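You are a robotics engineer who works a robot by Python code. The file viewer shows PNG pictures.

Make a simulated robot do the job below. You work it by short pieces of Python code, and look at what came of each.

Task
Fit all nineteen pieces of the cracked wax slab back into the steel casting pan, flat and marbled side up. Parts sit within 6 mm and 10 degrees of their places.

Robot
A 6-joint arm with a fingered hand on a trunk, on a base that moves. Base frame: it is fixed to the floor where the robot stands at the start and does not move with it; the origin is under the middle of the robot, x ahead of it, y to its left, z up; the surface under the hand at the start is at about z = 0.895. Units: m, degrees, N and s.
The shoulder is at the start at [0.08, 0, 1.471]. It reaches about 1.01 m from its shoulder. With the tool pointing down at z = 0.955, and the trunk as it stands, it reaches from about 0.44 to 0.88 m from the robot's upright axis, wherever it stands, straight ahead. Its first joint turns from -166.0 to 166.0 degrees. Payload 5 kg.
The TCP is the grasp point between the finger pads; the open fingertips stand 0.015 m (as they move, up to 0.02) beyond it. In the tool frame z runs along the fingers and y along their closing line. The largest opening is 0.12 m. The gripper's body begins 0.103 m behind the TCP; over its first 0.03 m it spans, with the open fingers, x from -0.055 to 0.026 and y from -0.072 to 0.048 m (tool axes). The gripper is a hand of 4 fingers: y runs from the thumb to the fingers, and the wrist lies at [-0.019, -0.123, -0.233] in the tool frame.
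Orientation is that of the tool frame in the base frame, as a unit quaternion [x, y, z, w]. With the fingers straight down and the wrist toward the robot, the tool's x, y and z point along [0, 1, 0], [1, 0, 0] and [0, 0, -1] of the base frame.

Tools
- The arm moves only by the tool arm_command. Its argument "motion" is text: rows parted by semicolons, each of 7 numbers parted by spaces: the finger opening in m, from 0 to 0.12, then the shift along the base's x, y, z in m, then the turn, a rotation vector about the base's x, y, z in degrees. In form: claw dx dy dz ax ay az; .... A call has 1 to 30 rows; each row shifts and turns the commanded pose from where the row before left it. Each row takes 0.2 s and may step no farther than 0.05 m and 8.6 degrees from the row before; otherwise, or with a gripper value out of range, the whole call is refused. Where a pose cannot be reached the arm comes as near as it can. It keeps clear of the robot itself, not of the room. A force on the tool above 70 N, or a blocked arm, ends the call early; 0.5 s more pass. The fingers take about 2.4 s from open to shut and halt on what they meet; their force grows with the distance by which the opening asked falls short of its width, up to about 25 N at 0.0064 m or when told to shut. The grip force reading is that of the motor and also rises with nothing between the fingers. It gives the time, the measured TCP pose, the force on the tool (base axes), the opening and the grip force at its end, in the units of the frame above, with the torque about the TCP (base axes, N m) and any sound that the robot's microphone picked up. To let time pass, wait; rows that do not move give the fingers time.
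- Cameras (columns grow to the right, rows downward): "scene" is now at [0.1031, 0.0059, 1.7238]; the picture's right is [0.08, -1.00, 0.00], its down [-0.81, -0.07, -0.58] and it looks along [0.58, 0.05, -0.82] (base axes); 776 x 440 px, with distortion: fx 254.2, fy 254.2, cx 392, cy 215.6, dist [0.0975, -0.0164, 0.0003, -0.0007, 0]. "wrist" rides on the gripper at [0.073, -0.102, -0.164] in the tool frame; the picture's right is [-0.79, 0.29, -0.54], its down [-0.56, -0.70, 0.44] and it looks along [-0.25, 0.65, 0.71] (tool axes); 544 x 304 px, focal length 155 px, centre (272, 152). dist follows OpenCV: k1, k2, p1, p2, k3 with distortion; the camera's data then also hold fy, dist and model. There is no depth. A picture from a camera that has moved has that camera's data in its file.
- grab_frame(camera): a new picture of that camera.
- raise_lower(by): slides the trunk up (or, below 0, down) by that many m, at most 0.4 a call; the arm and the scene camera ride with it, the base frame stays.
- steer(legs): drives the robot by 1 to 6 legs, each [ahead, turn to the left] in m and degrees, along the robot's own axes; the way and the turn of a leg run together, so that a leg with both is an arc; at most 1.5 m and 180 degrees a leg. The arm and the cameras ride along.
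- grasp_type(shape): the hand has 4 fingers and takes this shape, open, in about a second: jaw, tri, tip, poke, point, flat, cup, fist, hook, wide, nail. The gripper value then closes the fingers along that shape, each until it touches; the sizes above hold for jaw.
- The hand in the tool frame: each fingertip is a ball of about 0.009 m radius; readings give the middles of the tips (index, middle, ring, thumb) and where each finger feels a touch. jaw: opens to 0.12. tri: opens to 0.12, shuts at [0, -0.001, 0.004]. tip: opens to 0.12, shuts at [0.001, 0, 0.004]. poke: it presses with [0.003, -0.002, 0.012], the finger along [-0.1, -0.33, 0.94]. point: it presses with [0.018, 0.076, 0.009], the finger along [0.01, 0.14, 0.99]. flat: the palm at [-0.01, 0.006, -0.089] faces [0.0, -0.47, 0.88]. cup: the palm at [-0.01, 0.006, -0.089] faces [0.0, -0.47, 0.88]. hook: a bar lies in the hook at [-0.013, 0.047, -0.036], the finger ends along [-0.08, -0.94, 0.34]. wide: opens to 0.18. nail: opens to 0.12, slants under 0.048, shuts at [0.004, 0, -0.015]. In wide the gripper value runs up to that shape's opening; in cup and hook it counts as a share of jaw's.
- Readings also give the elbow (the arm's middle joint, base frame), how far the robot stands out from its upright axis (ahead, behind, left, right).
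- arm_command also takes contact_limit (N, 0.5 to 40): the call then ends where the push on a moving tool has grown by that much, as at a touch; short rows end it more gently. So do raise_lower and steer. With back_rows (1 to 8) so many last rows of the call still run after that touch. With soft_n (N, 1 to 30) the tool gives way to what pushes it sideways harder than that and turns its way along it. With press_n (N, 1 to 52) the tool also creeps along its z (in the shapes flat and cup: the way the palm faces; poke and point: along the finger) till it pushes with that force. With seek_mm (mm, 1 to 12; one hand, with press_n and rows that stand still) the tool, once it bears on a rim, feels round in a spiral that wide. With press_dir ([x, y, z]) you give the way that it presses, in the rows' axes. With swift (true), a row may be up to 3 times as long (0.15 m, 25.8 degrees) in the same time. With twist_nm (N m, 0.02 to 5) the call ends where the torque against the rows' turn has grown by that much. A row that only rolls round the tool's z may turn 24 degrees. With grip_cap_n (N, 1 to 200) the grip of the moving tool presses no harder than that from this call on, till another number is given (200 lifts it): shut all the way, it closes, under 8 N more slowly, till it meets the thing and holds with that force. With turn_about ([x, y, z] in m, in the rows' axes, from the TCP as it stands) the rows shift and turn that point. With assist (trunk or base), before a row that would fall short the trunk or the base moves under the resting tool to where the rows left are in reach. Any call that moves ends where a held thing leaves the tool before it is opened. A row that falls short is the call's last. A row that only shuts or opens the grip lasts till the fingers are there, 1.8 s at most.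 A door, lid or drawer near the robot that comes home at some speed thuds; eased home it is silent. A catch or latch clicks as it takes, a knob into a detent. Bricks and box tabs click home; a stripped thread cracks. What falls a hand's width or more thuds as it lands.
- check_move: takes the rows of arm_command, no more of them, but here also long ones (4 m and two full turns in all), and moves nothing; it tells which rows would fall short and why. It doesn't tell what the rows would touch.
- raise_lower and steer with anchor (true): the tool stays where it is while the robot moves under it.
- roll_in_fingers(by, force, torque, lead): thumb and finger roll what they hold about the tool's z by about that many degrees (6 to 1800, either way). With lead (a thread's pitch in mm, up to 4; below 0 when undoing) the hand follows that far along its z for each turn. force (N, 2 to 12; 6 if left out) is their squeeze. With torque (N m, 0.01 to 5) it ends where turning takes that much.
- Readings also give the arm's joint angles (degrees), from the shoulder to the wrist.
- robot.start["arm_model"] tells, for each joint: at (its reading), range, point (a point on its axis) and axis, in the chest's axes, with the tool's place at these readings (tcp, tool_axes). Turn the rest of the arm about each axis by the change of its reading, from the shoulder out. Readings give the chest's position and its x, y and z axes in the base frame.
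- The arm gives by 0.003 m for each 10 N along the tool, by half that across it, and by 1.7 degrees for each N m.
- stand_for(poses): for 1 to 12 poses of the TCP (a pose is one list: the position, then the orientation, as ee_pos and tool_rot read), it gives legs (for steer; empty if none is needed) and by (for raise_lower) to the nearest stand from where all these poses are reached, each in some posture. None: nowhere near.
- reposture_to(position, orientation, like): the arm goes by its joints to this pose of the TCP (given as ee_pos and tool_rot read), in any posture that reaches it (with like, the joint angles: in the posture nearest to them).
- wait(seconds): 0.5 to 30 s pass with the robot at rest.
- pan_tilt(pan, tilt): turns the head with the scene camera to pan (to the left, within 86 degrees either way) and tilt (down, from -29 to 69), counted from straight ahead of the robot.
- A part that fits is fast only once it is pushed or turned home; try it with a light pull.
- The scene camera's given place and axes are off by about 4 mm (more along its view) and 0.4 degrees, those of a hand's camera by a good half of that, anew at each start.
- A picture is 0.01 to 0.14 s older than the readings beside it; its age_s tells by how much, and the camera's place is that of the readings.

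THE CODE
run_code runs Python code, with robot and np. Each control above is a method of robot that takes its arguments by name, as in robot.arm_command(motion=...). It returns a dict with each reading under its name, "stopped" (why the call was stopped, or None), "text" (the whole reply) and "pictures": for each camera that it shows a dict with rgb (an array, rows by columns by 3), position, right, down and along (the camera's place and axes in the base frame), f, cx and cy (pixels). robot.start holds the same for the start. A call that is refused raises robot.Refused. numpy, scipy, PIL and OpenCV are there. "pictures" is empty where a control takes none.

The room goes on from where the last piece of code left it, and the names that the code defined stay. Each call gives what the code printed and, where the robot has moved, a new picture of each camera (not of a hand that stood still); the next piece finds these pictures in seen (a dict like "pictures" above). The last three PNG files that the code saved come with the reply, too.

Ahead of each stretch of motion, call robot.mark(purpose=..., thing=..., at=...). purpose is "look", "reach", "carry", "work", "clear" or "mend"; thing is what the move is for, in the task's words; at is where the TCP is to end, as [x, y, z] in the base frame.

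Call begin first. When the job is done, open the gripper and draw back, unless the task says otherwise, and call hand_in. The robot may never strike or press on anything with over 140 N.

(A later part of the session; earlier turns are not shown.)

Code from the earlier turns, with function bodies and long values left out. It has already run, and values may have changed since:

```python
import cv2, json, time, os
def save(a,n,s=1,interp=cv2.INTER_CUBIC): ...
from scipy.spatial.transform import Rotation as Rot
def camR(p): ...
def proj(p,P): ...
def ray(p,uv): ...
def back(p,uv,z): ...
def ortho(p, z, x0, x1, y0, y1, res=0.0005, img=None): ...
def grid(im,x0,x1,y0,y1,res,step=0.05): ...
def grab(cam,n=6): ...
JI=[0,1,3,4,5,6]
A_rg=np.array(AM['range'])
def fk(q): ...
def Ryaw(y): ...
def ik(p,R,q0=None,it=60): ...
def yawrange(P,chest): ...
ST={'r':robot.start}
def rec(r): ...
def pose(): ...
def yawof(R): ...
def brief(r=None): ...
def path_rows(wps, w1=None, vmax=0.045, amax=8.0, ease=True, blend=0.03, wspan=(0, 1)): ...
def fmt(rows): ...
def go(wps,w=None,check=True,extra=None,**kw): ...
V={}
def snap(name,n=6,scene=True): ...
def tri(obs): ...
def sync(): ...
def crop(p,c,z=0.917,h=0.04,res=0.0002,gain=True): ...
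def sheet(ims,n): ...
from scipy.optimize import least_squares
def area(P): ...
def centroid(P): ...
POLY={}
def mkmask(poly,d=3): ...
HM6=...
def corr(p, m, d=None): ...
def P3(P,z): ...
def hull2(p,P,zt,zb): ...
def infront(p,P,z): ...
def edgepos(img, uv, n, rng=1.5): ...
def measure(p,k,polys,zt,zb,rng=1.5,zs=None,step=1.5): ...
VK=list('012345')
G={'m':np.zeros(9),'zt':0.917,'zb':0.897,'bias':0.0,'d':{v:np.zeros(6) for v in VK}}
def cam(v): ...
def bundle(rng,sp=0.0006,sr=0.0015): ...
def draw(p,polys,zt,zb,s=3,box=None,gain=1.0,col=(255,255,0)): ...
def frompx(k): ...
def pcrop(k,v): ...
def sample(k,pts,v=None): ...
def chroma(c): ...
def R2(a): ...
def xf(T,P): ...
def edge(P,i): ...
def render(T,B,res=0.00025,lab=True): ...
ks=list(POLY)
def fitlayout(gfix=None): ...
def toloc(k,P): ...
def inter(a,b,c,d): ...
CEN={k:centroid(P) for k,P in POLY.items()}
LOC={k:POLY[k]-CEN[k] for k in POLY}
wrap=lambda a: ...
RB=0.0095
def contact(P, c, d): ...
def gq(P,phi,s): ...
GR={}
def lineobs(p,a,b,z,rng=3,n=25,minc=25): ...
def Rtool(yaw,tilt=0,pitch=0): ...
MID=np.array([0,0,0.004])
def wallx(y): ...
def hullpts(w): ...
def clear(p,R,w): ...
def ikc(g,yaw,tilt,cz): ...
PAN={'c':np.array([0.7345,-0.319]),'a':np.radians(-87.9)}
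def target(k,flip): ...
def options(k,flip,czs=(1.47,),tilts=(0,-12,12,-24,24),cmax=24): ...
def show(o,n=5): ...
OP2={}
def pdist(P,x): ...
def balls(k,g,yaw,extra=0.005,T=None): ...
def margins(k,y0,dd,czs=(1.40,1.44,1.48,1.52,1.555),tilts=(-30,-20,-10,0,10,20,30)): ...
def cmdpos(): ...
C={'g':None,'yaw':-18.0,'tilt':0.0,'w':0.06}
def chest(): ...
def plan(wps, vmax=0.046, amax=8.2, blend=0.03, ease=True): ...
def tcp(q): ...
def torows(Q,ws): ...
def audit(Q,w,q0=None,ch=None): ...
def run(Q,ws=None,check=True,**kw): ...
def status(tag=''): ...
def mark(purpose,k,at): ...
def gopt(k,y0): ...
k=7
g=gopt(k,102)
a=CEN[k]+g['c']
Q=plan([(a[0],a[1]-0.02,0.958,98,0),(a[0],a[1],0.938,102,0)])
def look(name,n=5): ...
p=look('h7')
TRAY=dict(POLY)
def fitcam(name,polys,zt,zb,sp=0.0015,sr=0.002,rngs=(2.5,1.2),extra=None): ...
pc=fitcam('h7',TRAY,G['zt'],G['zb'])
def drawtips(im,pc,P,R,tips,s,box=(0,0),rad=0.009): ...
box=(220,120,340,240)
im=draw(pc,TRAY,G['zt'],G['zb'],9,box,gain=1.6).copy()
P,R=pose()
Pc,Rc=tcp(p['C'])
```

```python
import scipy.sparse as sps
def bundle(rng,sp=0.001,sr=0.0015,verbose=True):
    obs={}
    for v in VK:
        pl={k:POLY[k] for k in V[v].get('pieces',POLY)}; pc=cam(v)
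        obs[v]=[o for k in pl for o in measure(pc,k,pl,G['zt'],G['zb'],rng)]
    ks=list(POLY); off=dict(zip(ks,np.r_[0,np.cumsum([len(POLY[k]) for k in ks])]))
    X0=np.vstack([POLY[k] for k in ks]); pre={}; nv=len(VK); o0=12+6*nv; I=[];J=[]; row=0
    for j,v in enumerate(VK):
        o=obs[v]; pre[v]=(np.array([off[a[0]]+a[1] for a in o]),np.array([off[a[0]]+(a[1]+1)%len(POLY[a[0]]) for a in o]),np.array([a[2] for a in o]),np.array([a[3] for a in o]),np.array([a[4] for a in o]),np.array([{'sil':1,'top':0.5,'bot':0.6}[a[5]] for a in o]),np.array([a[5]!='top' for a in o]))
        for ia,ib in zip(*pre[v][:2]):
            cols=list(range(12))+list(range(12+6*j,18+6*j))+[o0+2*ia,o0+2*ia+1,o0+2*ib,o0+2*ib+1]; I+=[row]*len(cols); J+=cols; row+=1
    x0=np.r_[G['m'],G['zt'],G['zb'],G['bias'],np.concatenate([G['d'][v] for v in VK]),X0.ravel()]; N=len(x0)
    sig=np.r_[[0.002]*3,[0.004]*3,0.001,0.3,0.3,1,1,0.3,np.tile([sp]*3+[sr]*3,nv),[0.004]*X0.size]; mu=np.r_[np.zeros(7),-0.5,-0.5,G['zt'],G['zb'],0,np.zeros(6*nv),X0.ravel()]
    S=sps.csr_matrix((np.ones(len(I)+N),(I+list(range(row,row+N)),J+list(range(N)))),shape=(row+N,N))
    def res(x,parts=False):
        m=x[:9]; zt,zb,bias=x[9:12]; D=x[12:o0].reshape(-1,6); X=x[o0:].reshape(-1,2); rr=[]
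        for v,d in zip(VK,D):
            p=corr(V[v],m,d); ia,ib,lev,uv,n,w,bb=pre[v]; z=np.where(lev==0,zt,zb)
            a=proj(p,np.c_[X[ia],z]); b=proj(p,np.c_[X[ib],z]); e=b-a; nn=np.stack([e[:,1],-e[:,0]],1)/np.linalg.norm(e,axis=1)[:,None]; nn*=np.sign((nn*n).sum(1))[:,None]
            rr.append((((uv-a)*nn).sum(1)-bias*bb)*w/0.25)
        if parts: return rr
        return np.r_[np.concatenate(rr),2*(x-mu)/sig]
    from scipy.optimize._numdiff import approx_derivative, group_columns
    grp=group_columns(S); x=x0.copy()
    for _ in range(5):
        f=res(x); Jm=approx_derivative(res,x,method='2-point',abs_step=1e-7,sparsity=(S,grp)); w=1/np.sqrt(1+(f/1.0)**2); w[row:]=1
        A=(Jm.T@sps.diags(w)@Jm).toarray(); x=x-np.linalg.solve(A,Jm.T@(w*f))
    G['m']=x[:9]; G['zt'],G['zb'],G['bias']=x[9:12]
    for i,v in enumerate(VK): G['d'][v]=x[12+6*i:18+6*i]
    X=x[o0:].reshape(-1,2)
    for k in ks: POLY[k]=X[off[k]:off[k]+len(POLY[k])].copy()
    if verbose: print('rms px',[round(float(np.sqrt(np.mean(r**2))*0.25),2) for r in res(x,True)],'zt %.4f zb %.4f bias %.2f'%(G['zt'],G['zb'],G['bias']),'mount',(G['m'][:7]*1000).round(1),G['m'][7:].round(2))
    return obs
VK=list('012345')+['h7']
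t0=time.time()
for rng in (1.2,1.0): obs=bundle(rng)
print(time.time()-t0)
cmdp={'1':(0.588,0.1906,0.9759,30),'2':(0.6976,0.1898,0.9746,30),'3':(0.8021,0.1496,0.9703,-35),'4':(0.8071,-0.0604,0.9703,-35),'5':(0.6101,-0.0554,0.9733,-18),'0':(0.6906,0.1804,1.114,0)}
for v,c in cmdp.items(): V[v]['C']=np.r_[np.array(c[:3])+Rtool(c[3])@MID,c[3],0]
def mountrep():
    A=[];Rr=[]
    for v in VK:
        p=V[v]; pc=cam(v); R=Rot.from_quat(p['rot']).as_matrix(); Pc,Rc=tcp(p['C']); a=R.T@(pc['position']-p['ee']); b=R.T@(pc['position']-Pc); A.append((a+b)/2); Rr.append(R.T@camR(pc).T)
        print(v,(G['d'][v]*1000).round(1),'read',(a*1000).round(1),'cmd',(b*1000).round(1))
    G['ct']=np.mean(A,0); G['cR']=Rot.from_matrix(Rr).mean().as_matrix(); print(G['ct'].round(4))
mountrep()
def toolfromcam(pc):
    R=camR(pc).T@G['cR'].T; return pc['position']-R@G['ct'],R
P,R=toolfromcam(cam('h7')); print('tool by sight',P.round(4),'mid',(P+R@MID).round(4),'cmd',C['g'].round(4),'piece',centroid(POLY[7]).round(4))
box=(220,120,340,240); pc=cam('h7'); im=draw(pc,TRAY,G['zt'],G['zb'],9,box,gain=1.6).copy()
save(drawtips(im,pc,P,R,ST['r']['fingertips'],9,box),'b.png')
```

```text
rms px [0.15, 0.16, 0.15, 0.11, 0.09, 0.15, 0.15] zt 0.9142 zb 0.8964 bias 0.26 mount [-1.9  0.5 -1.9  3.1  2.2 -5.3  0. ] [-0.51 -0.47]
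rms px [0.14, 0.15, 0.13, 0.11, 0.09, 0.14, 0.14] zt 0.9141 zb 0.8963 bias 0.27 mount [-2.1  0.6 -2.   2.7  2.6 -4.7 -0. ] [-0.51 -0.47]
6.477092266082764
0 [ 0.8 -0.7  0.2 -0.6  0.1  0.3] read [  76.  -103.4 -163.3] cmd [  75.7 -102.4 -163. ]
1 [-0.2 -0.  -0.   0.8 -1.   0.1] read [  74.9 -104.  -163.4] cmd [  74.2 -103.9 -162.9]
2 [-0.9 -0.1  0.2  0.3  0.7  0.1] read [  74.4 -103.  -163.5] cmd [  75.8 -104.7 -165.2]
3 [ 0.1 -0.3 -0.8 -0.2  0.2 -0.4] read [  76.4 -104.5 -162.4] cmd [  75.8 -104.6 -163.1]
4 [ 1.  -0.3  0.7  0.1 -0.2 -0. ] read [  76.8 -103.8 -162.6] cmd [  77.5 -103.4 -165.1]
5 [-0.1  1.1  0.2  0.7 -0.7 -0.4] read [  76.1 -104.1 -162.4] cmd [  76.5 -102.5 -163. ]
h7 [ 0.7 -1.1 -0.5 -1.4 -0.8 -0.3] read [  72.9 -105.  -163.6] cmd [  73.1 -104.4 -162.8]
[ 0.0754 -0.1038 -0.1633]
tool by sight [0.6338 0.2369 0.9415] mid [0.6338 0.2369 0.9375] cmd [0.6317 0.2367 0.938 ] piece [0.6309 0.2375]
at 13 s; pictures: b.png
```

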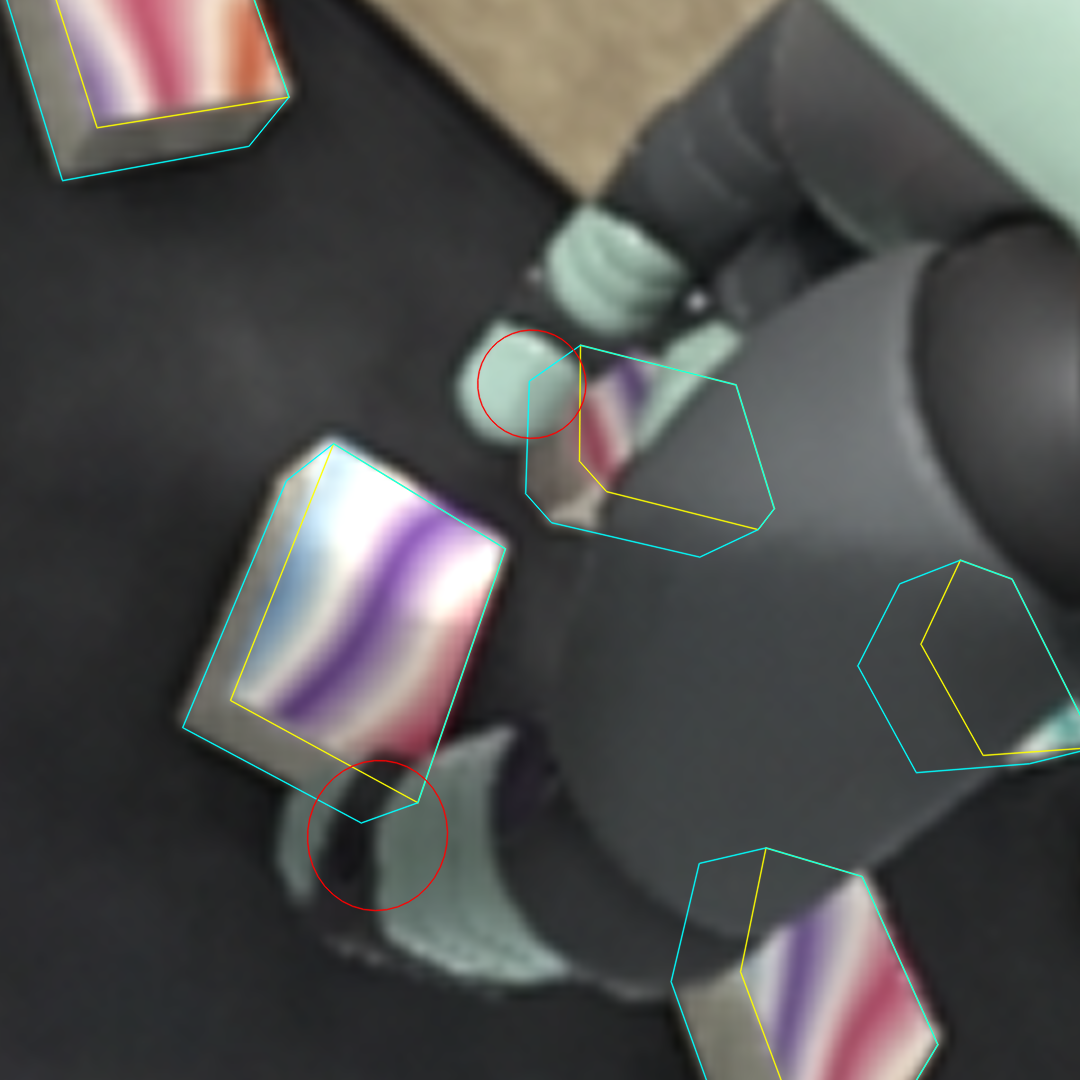

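```python
CT0=np.array([0.073,-0.102,-0.164])
for v in VK:
    if 'given' not in V[v]: V[v]['given']={k:np.array(V[v][k]) for k in ('position','right','down','along')}
CR0=Rot.from_matrix([Rot.from_quat(V[v]['rot']).as_matrix().T@camR(V[v]['given']).T for v in VK]).mean().as_matrix()
def setprior(p):
    if 'given' not in p: p['given']={k:np.array(p[k]) for k in ('position','right','down','along')}
    R=Rot.from_quat(p['rot']).as_matrix(); Rg=camR(p['given']).T@CR0.T; R=Rot.from_matrix([R,Rg]).mean().as_matrix()
    P=(p['ee']+tcp(p['C'])[0])/2; p['position']=P+R@CT0; p['right'],p['down'],p['along']=(R@CR0).T
old={v:cam(v) for v in VK}
for v in VK: setprior(V[v])
for v in VK:
    a=corr(V[v],G['m']); G['d'][v]=np.r_[old[v]['position']-a['position'],Rot.from_matrix(camR(old[v]).T@camR(a)).as_rotvec()]
# index ball outline in the picture
p=V['h7']; c0=np.array([276.4,162.7]); pts=[]
for th in np.radians(np.arange(60,225,10)):
    n=np.array([np.cos(th),np.sin(th)]); m=edgepos(p['rgb'],c0+6.1*n,n,1.5)
    if m: pts.append(c0+(6.1+m[0])*n)
pts=np.array(pts); s=least_squares(lambda x:np.linalg.norm(pts-x[:2],axis=1)-x[2],np.r_[c0,6],loss='soft_l1',f_scale=0.2); BALL=s.x; print('ball',BALL.round(2))
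TIP=np.array(p['tips'][0]); TOOLCAM={'position':CT0,'right':CR0[:,0],'down':CR0[:,1],'along':CR0[:,2],'f':p['f'],'cx':p['cx'],'cy':p['cy']}
print('nominal',proj(corr(TOOLCAM,np.r_[np.zeros(7),-0.5,-0.5]),TIP))
import inspect
def bundle(rng,sp=0.001,sr=0.0015,verbose=True):
    obs={}
    for v in VK:
        pl={k:POLY[k] for k in V[v].get('pieces',POLY)}; pc=cam(v)
        obs[v]=[o for k in pl for o in measure(pc,k,pl,G['zt'],G['zb'],rng)]
    ks=list(POLY); off=dict(zip(ks,np.r_[0,np.cumsum([len(POLY[k]) for k in ks])]))
    X0=np.vstack([POLY[k] for k in ks]); pre={}; nv=len(VK); o0=12+6*nv; I=[];J=[]; row=0
    for j,v in enumerate(VK):
        o=obs[v]; pre[v]=(np.array([off[a[0]]+a[1] for a in o]),np.array([off[a[0]]+(a[1]+1)%len(POLY[a[0]]) for a in o]),np.array([a[2] for a in o]),np.array([a[3] for a in o]),np.array([a[4] for a in o]),np.array([{'sil':1,'top':0.5,'bot':0.6}[a[5]] for a in o]),np.array([a[5]!='top' for a in o]))
        for ia,ib in zip(*pre[v][:2]):
            cols=list(range(12))+list(range(12+6*j,18+6*j))+[o0+2*ia,o0+2*ia+1,o0+2*ib,o0+2*ib+1]; I+=[row]*len(cols); J+=cols; row+=1
    x0=np.r_[G['m'],G['zt'],G['zb'],G['bias'],np.concatenate([G['d'][v] for v in VK]),X0.ravel()]; N=len(x0)
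    sig=np.r_[[0.001]*3,[0.004]*3,0.001,0.3,0.3,1,1,0.3,np.tile([sp]*3+[sr]*3,nv),[0.01]*X0.size]; mu=np.r_[np.zeros(7),-0.5,-0.5,G['zt'],G['zb'],0,np.zeros(6*nv),X0.ravel()]
    I+=list(range(row,row+N))+[row+N]*9+[row+N+1]*9; J+=list(range(N))+list(range(9))*2
    S=sps.csr_matrix((np.ones(len(I)),(I,J)),shape=(row+N+2,N))
    def res(x,parts=False):
        m=x[:9]; zt,zb,bias=x[9:12]; D=x[12:o0].reshape(-1,6); X=x[o0:].reshape(-1,2); rr=[]
        for v,d in zip(VK,D):
            p=corr(V[v],m,d); ia,ib,lev,uv,n,w,bb=pre[v]; z=np.where(lev==0,zt,zb)
            a=proj(p,np.c_[X[ia],z]); b=proj(p,np.c_[X[ib],z]); e=b-a; nn=np.stack([e[:,1],-e[:,0]],1)/np.linalg.norm(e,axis=1)[:,None]; nn*=np.sign((nn*n).sum(1))[:,None]
            rr.append((((uv-a)*nn).sum(1)-bias*bb)*w/0.25)
        if parts: return rr
        return np.r_[np.concatenate(rr),2*(x-mu)/sig,2*(proj(corr(TOOLCAM,m),TIP)-BALL[:2])/0.3]
    from scipy.optimize._numdiff import approx_derivative, group_columns
    grp=group_columns(S); x=x0.copy()
    for _ in range(6):
        f=res(x); Jm=approx_derivative(res,x,method='2-point',abs_step=1e-7,sparsity=(S,grp)); w=1/np.sqrt(1+(f/1.0)**2); w[row:]=1
        A=(Jm.T@sps.diags(w)@Jm).toarray(); x=x-np.linalg.solve(A,Jm.T@(w*f))
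    G['m']=x[:9]; G['zt'],G['zb'],G['bias']=x[9:12]
    for i,v in enumerate(VK): G['d'][v]=x[12+6*i:18+6*i]
    X=x[o0:].reshape(-1,2)
    for k in ks: POLY[k]=X[off[k]:off[k]+len(POLY[k])].copy()
    tc=corr(TOOLCAM,G['m']); G['ct']=tc['position']; G['cR']=camR(tc).T
    if verbose: print('rms px',[round(float(np.sqrt(np.mean(r**2))*0.25),2) for r in res(x,True)],'zt %.4f zb %.4f bias %.2f'%(G['zt'],G['zb'],G['bias']),'mount',G['ct'].round(4),(G['m'][3:7]*1000).round(1),G['m'][7:].round(2),'ball',(proj(tc,TIP)-BALL[:2]).round(2))
    return obs
for rng in (1.2,1.0): obs=bundle(rng)
for v in VK:
    P,R=toolfromcam(cam(v)); print(v,(G['d'][v]*1000).round(1),'sight-read',((P-V[v]['ee'])*1000).round(1),'sight-cmd',((P-tcp(V[v]['C'])[0])*1000).round(1),'cam-given',((cam(v)['position']-V[v]['given']['position'])*1000).round(1))
P,R=toolfromcam(cam('h7')); print('mid',(P+R@MID).round(4),'cmd',C['g'].round(4),'piece',centroid(POLY[7]).round(4))
box=(220,120,340,240); pc=cam('h7'); im=draw(pc,POLY,G['zt'],G['zb'],9,box,gain=1.6).copy()
save(drawtips(im,pc,P,R,ST['r']['fingertips'],9,box),'b.png')
```

```text
ball [276.2  162.85   5.54]
nominal [276.25313033 162.82312725]
rms px [0.15, 0.16, 0.14, 0.11, 0.09, 0.15, 0.14] zt 0.9177 zb 0.8999 bias 0.27 mount [ 0.0744 -0.1034 -0.1663] [ 4.4  1.6 -6.5 -0.5] [-0.57 -0.37] ball [ 0.4  -0.23]
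rms px [0.14, 0.15, 0.13, 0.11, 0.09, 0.14, 0.14] zt 0.9178 zb 0.9000 bias 0.27 mount [ 0.0743 -0.1034 -0.1663] [ 4.4  1.5 -6.7 -0.5] [-0.57 -0.37] ball [ 0.36 -0.27]
0 [ 0.1  0.3 -0.6  0.3  0.7 -0.5] sight-read [-0.5  0.5 -0.6] sight-cmd [ 0.5  0.2 -0.9] cam-given [-1.7 -0.1  3. ]
1 [-0.7 -0.7 -0.4  0.5 -0.3  0.2] sight-read [-0.8 -0.3 -0.1] sight-cmd [-0.4 -0.9 -0.6] cam-given [-3.1 -0.2  2.9]
2 [-1.  -0.5  1.  -0.2  0.6  0.5] sight-read [-0.1 -0.7  0.1] sight-cmd [-2.2 -0.3  1.8] cam-given [-4.1 -0.6  3.3]
3 [ 0.1  0.3 -0.3 -0.   0.2 -0.5] sight-read [ 0.2  0.4 -0.6] sight-cmd [-0.2  0.   0.1] cam-given [-0.9  0.8  2.5]
4 [ 0.9  1.   0.7  0.9 -0.2  0.3] sight-read [ 0.6  1.  -0.7] sight-cmd [1.3 1.4 1.8] cam-given [-0.6  1.1  3.9]
5 [ 0.1  1.  -0.5 -0.2 -0.3 -0.6] sight-read [-0.8  1.  -0.8] sight-cmd [ 0.8  0.9 -0.2] cam-given [-2.3  3.   3.2]
h7 [ 0.7 -1.3  0.1 -1.1 -0.3 -0.3] sight-read [ 1.  -1.8  0.4] sight-cmd [ 0.6 -1.2 -0.4] cam-given [-1.1 -4.3  2.7]
mid [0.6323 0.2355 0.9376] cmd [0.6317 0.2367 0.938 ] piece [0.6307 0.2363]
at 13 s; pictures: b.png
```

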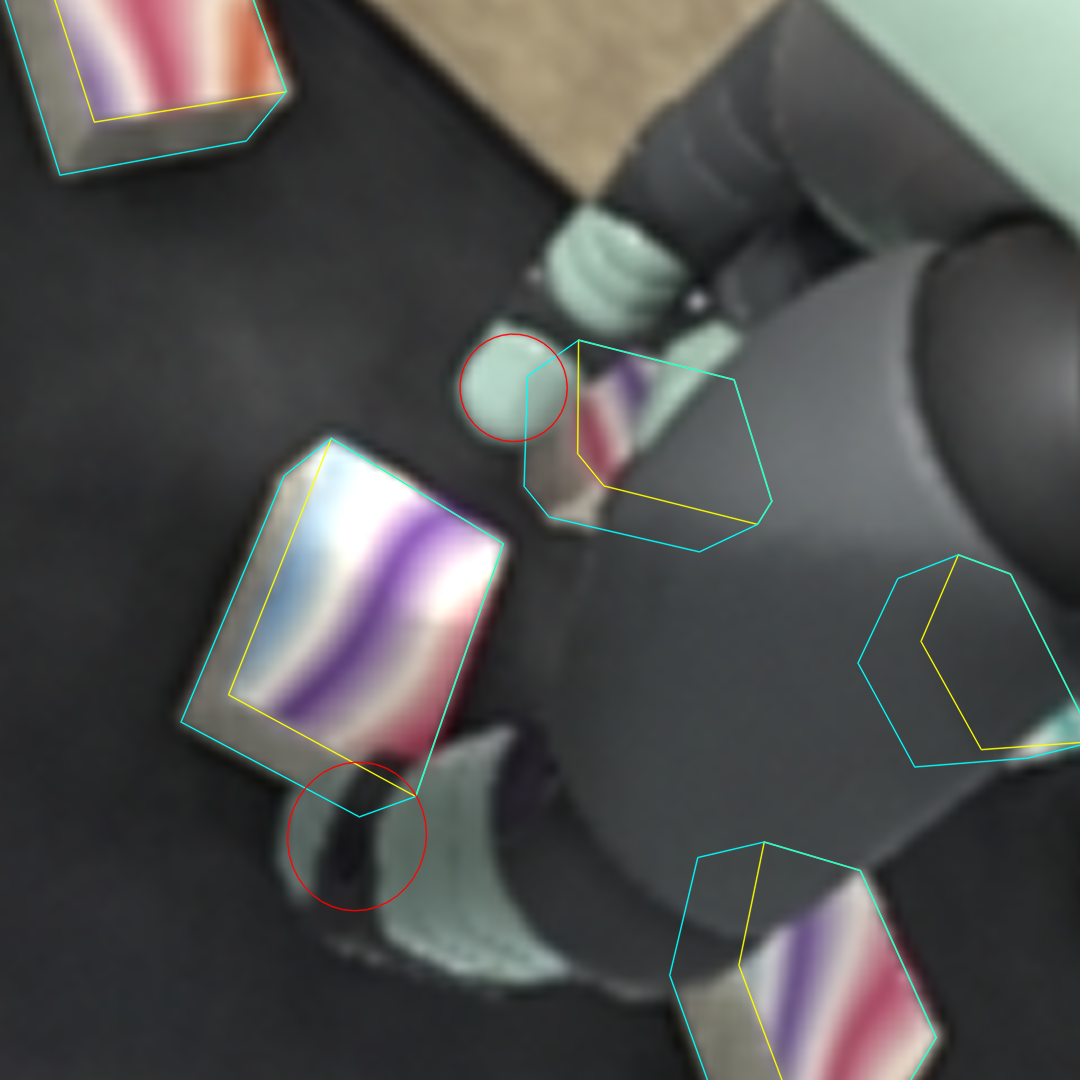

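```python
def relayout():
    global CEN,LOC
    CEN={k:centroid(P) for k,P in POLY.items()}; LOC={k:POLY[k]-CEN[k] for k in POLY}
relayout()
P,R=toolfromcam(cam('h7')); OFF=C['g']-(P+R@MID); print('cmd - sight',OFF)
a=CEN[7]+g['c']+OFF[:2]*0.7
mark('reach',7,(a[0],a[1],0.912))
z=[0.938,0.932,0.925,0.919,0.915,0.913]+list(np.arange(0.912,0.9035,-0.001))
Q=np.array([np.r_[C['g'][:2]+(a-C['g'][:2])*min(1,i/2),zz,102,0] for i,zz in enumerate(z)])
r=run(Q,contact_limit=2.0); status()
p=look('t7'); p['mask']=HM6; setprior(p); pc=fitcam('t7',POLY,G['zt'],G['zb'])
P,R=toolfromcam(pc); print('mid by sight',(P+R@MID).round(4),'above floor',(P+R@MID)[2]-G['zb'],'cmd',C['g'])
box=(220,120,340,240); im=draw(pc,POLY,G['zt'],G['zb'],9,box,gain=1.6).copy()
save(drawtips(im,pc,P,R,ST['r']['fingertips'],9,box),'b.png')
```

```text
cmd - sight [-0.00060652  0.00117545  0.00042357]
STOPPED time_s: 16.0
ee_pos: [0.6304, 0.2377, 0.9145]
tool_rot: [-0.105, 0.995, 0.002, -0.001]
force: [0.0, -0.1, -0.3]
torque: [0.01, 0.04, 0.02]
gripper_width: 0.0591
grip_force: 0.0
shape: tip
fingertips: [[-0.0002, 0.0394, 0.0048], [-0.0115, -0.0042, -0.0566], [-0.0327, -0.0088, -0.0656], [0.0004, -0.0395, 0.0031]]
touch: [[0.0031, 0.043, 0.0155], -, -, -]
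joint angles: [-13.9, 18.0, 0.0, 87.2, 37.9, -101.0, -79.2]
elbow: [0.3468, 0.0388, 1.0978]
joints allow a turn about the tool's z of: [170.0, -30.0]
trunk travel left (down, up): [-0.75, 0.09]
robot x, y, heading: [0.1093, 0.0013, -0.1]
stands out: [0.62, 0.296, 0.338, 0.338]
chest position: [0.11, -0.0001, 1.4693]
chest axes: [[1.0, 0.0, 0.0], [0.0, 1.0, 0.0], [0.0, 0.0, 1.0]]
head pan, tilt: [4.6, 54.7]
stopped in row 9: the force on the tool changed by as much as was asked; the commanded pose now lies on the row's line, as far along as the tool got
 t 16.0 pos [0.6304, 0.2377, 0.9145] err [0.2 1.1 0.2] [0.2 0.1 0. ] F [0.0, -0.1, -0.3] w 0.0591 gf 0.0 cz 1.4693 tips [-0.0002, 0.0394, 0.0048] [0.0004, -0.0395, 0.0031] {'touch': [[0.0031, 0.043, 0.0155], None, None, None], 'stopped in row 9': "the force on the tool changed by as much as was asked; the commanded pose now lies on the row's line, as far along as the tool got"}
cam t7 n 514 rms 0.17 [ 0.3 -1.4  0.4 -1.1  0.6 -1.6]
mid by sight [0.6306 0.2355 0.9106] above floor 0.010637740327736789 cmd [0.63020947 0.2366164  0.910275  ]
at 16 s; pictures: scene, wrist, b.png
```

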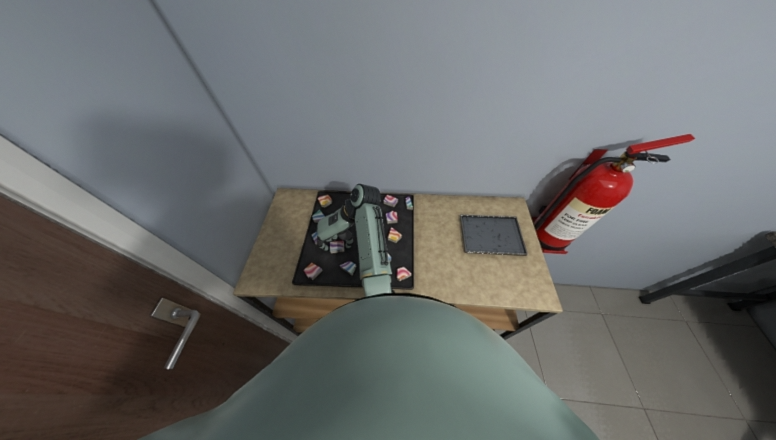

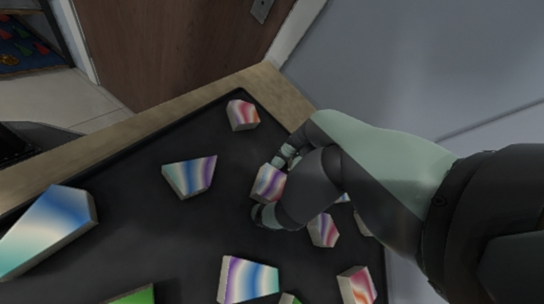

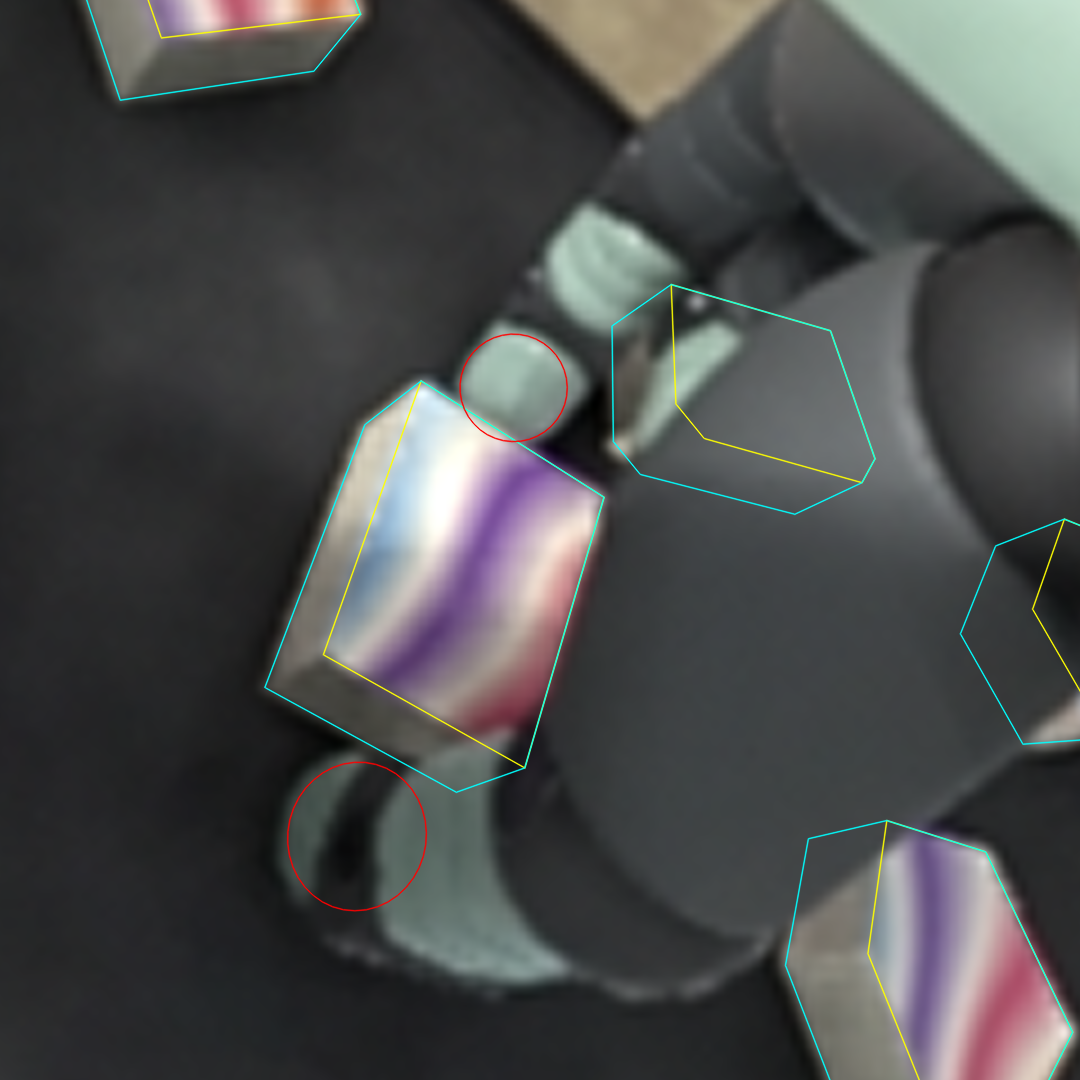

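```python
DEPTH=0.003
mark('reach',7,(C['g'][0],C['g'][1],0.9188))
c=np.r_[C['g'],102,0]; c1=c.copy(); c1[2]=G['zt']-DEPTH-0.0003; c1[:2]+=(CEN[7]+g['c']-(P+R@MID)[:2])*0.8
r=run(np.array([c,c1,c1]),ws=[0.06,0.0],grip_cap_n=8); status(); print(r['fingertips'])
p=look('g7'); p['mask']=HM6; setprior(p); TRAY={k:POLY[k] for k in POLY if k!=7}; pc=fitcam('g7',TRAY,G['zt'],G['zb'])
P,R=toolfromcam(pc); print('mid by sight',(P+R@MID).round(4),'cmd',C['g'])
box=(220,120,340,240); im=draw(pc,POLY,G['zt'],G['zb'],9,box,gain=1.6).copy()
save(drawtips(im,pc,P,R,ST['r']['fingertips'],9,box),'b.png')
```

```text
t 17.8 pos [0.6307, 0.2369, 0.919] err [ 0.4 -0.2  0.5] [0.1 0.1 0. ] F [0.4, -0.5, 0.6] w 0.0405 gf 8.5 cz 1.4693 tips [-0.0007, 0.0292, 0.0054] [-0.0003, -0.0315, 0.0044] {'touch': [[-0.0007, 0.0237, 0.0042], None, None, [-0.0001, -0.0244, 0.0043]]}
[[-0.0007, 0.0292, 0.0054], [-0.0117, -0.004, -0.0641], [-0.0332, -0.0082, -0.0727], [-0.0003, -0.0315, 0.0044]]
cam g7 n 489 rms 0.17 [ 0.1 -1.3  0.1 -0.7  0.5 -1.4]
mid by sight [0.6307 0.2355 0.9148] cmd [0.63029126 0.23709893 0.91445879]
at 18 s; pictures: scene, wrist, b.png
```

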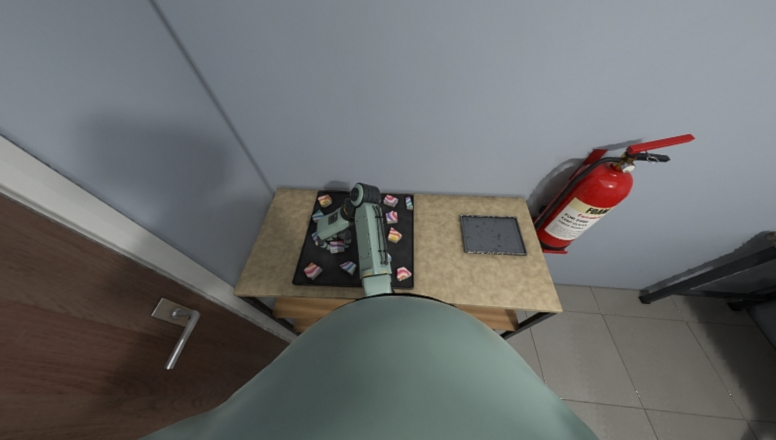

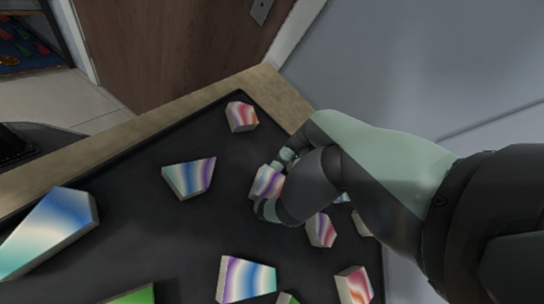

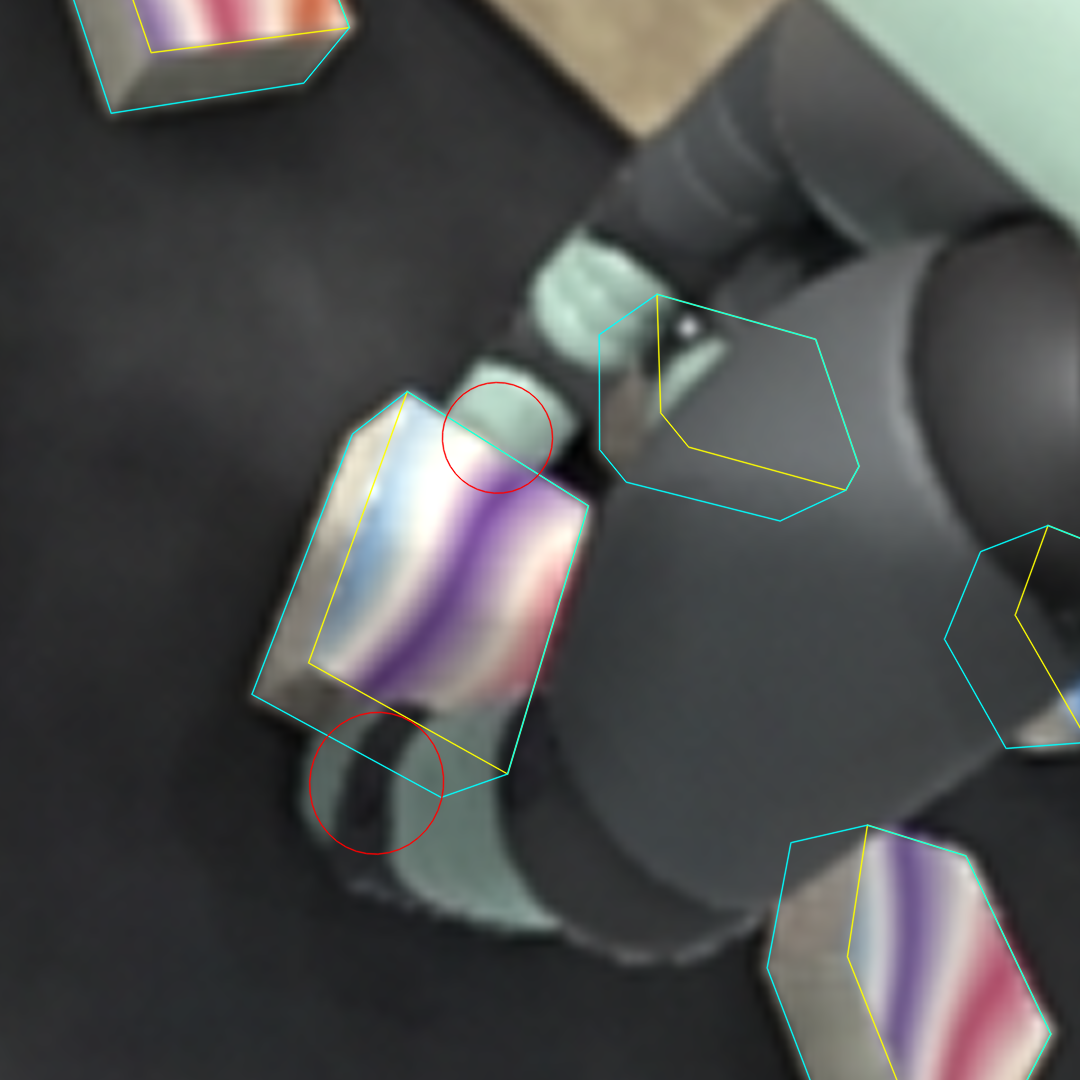

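```python
def camat(q):
    P,R=tcp(q); Rc=R@G['cR']; tc=corr(TOOLCAM,G['m']); return {'position':P+R@G['ct'],'right':Rc[:,0],'down':Rc[:,1],'along':Rc[:,2],'f':tc['f'],'cx':tc['cx'],'cy':tc['cy']}
def panpoly(hu,hv): return xf(np.r_[PAN['c'],PAN['a']],np.array([[-hu,-hv],[hu,-hv],[hu,hv],[-hu,hv]]))
def visfrac(q):
    pc=camat(np.array(q,float)); P=panpoly(0.104,0.079); out=[]
    for i in range(4):
        a,b=edge(P,i); X=P3(a+np.linspace(0,1,30)[:,None]*(b-a),0.911); uv=proj(pc,X); ok=(uv[:,0]>4)&(uv[:,0]<540)&(uv[:,1]>4)&(uv[:,1]<300)
        ok[ok]=~HM6[uv[ok,1].astype(int),uv[ok,0].astype(int)]; ok&=np.linalg.norm(uv-[267,185],axis=1)>24; out.append(round(float(ok.mean()),2))
    return out
print('front,right,back,left')
for q in [(0.783,-0.234,0.95,0,0),(0.76,-0.26,0.97,0,0),(0.74,-0.28,0.98,0,0),(0.72,-0.26,0.98,0,0),(0.72,-0.30,0.98,0,0),(0.74,-0.32,0.98,0,0),(0.74,-0.36,0.98,0,0),(0.70,-0.28,0.97,10,0),(0.72,-0.28,0.97,20,0),(0.70,-0.24,0.97,10,0)]: print(q,visfrac(q))
```

```text
front,right,back,left
(0.783, -0.234, 0.95, 0, 0) [0.0, 0.7, 0.2, 0.77]
(0.76, -0.26, 0.97, 0, 0) [0.7, 0.73, 0.17, 1.0]
(0.74, -0.28, 0.98, 0, 0) [1.0, 0.57, 0.3, 1.0]
(0.72, -0.26, 0.98, 0, 0) [1.0, 0.57, 0.27, 1.0]
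(0.72, -0.3, 0.98, 0, 0) [1.0, 0.37, 0.47, 1.0]
(0.74, -0.32, 0.98, 0, 0) [1.0, 0.4, 0.5, 1.0]
(0.74, -0.36, 0.98, 0, 0) [1.0, 0.3, 0.7, 1.0]
(0.7, -0.28, 0.97, 10, 0) [1.0, 0.53, 0.3, 1.0]
(0.72, -0.28, 0.97, 20, 0) [0.93, 0.87, 0.2, 1.0]
(0.7, -0.24, 0.97, 10, 0) [1.0, 0.93, 0.1, 0.83]
at 18 s; pictures: none, as the robot has not moved
```

```python
V['g7']['pc']=cam('g7')
c=C['g']; mark('carry',7,(0.745,-0.29,0.975))
Q=plan([(c[0],c[1],0.962,102,0),(0.745,-0.29,0.97,2,0)],blend=0.03); print(audit(Q,0.05)); r=run(Q); status()
p=look('p0',8); p['mask']=HM6; setprior(p); G['d']['p0']=np.zeros(6); pc=cam('p0')
save(p['rgb']*1.3,'a.png',3)
B=(0.62,0.87,-0.47,-0.17)
save(grid(ortho(pc,0.911,*B,res=0.00025)*1.3,*B,0.00025),'b.png')
```

```text
{'n': 15, 'mg': np.float64(8.0), 'at': 2, 'cl': np.float64(121.1), 'clat': 15, 'dq': np.float64(5.3), 'q': array([ 35.90703374,  24.6500056 ,   0.        ,  87.35204861,
        21.92712069, -81.89255358, -35.11864219])}
 t 21.4 pos [0.7446, -0.2886, 0.9755] err [-0.4  1.4  1.5] [-0.2 -0.   0.1] F [-0.9, 0.0, -0.9] w 0.0405 gf 8.2 cz 1.4693 tips [-0.0007, 0.0292, 0.0054] [-0.0003, -0.0315, 0.0044] {'touch': [[-0.0001, 0.0227, 0.005], None, None, [-0.0001, -0.0239, 0.0034]]}
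at 21 s; pictures: scene, wrist, a.png, b.png
```

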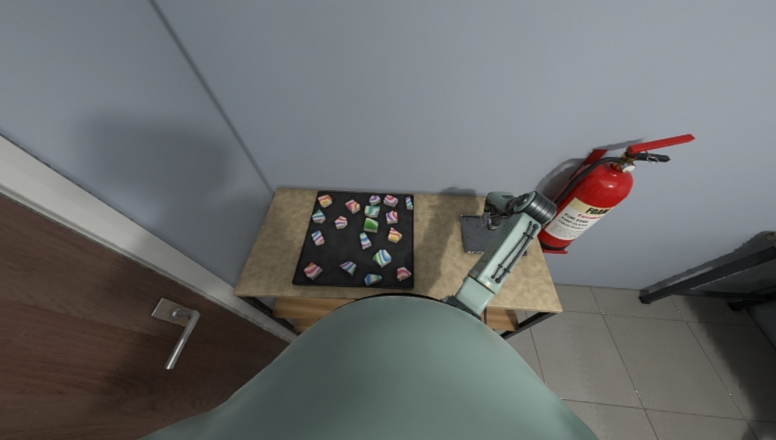

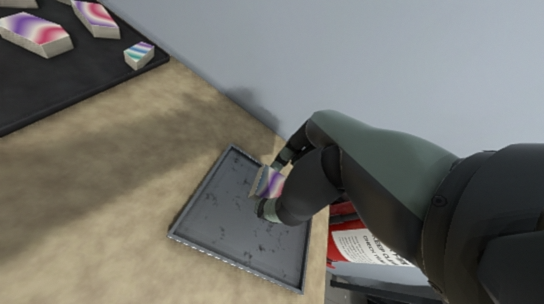

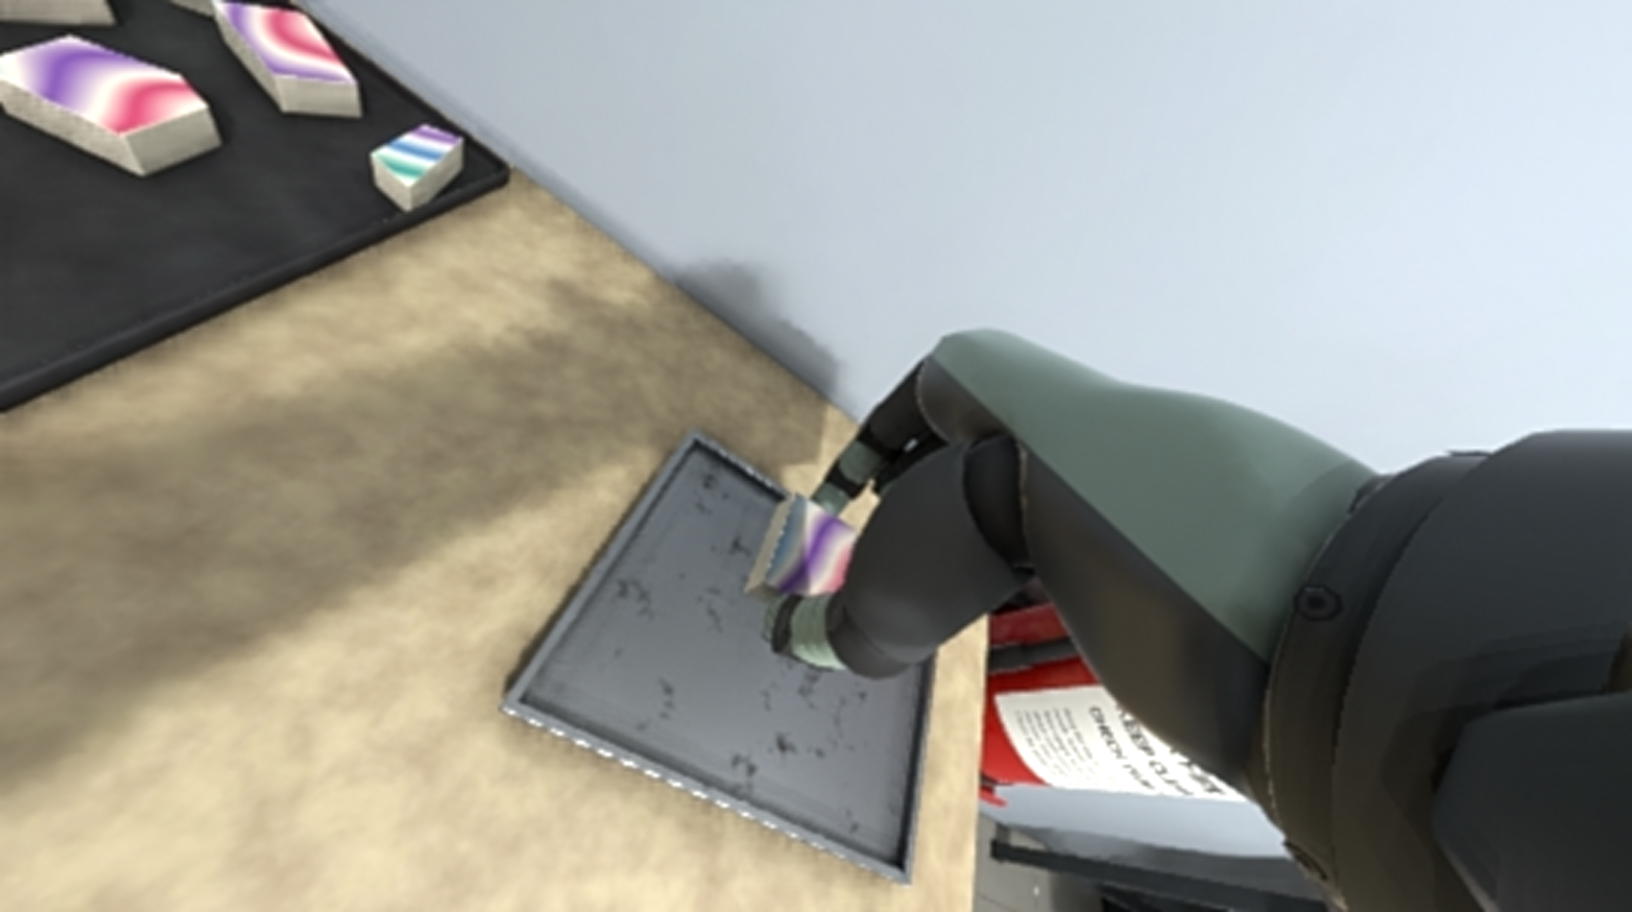

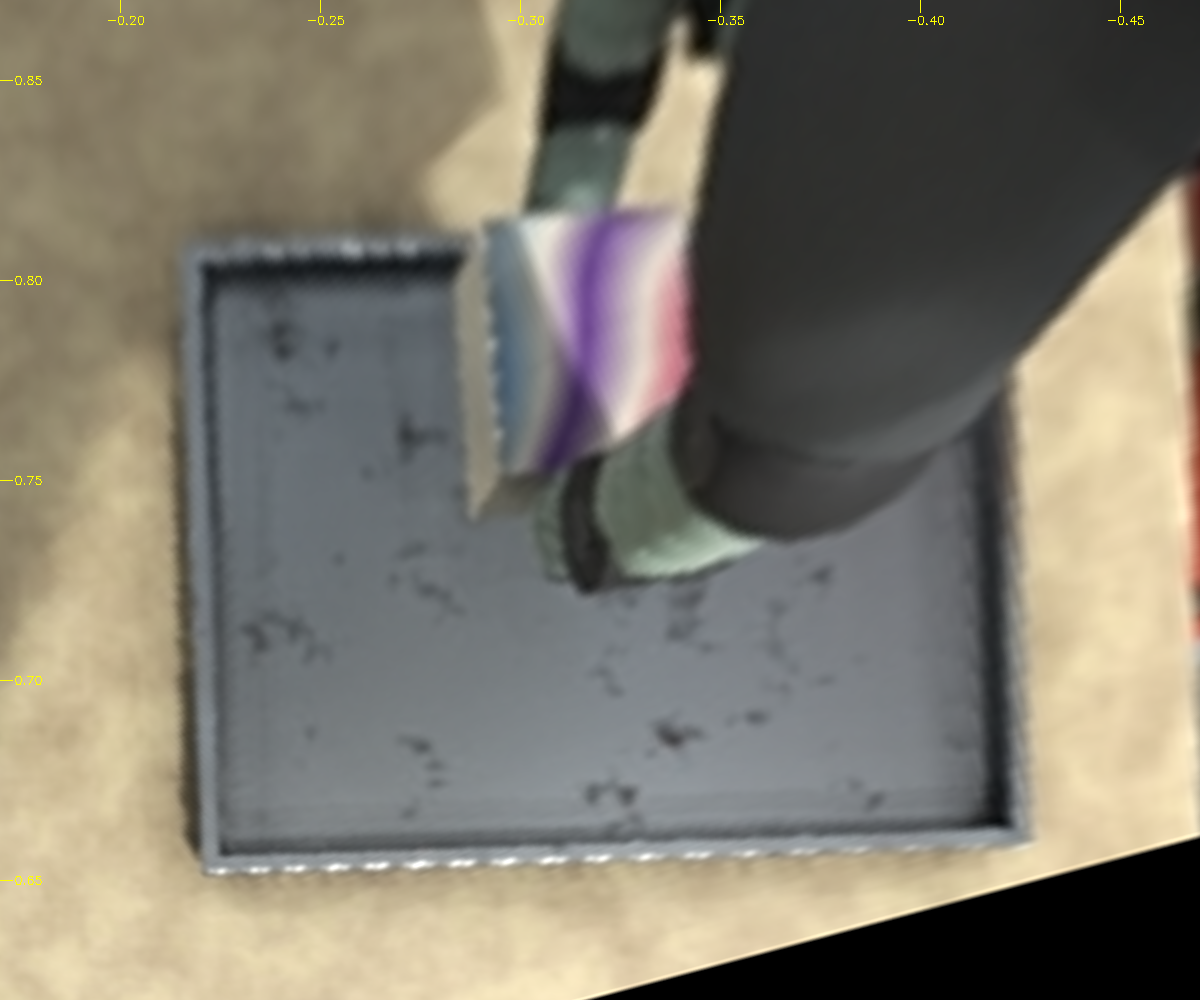

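```python
pc=fitcam('p0',TRAY,G['zt'],G['zb'],sp=0.001,sr=0.0015)
# floor marks seen from two places give the floor height
B=(0.66,0.76,-0.36,-0.235)
def hp(a): a=a.mean(2); return cv2.GaussianBlur(a,(0,0),1.5)-cv2.GaussianBlur(a,(0,0),10)
m=np.zeros((200,250),bool); m[110:185,10:245]=True; m[40:120,10:110]=True
for z in np.arange(0.894,0.905,0.001):
    a=hp(ortho(cam('p0'),z,0.66+1e-9,0.76,-0.36+1e-9,-0.235)); b=hp(ortho(cam('4'),z,0.66+1e-9,0.76,-0.36+1e-9,-0.235))
    print('%.3f %.2f'%(z,np.corrcoef(a[m],b[m])[0,1]),end=' | ')
print()
ims=[]
for z in (0.907,0.911):
    for v in ('p0','4'):
        B=(0.645,0.70,-0.27,-0.195); ims.append(grid(ortho(cam(v),z,B[0]+1e-9,B[1],B[2]+1e-9,B[3],res=0.0001)*1.3,*B,0.0001,0.01))
save(sheet(ims,2),'a.png')
save(p['rgb'][130:304,155:330]*1.5,'b.png',7)
```

```text
cam p0 n 199 rms 0.20 [-1.7  1.   0.2  0.8  0.   0.5]
0.894 0.03 | 0.895 0.07 | 0.896 0.15 | 0.897 0.28 | 0.898 0.46 | 0.899 0.65 | 0.900 0.80 | 0.901 0.86 | 0.902 0.81 | 0.903 0.67 | 0.904 0.49 | 0.905 0.31 |
at 21 s; pictures: a.png, b.png
```

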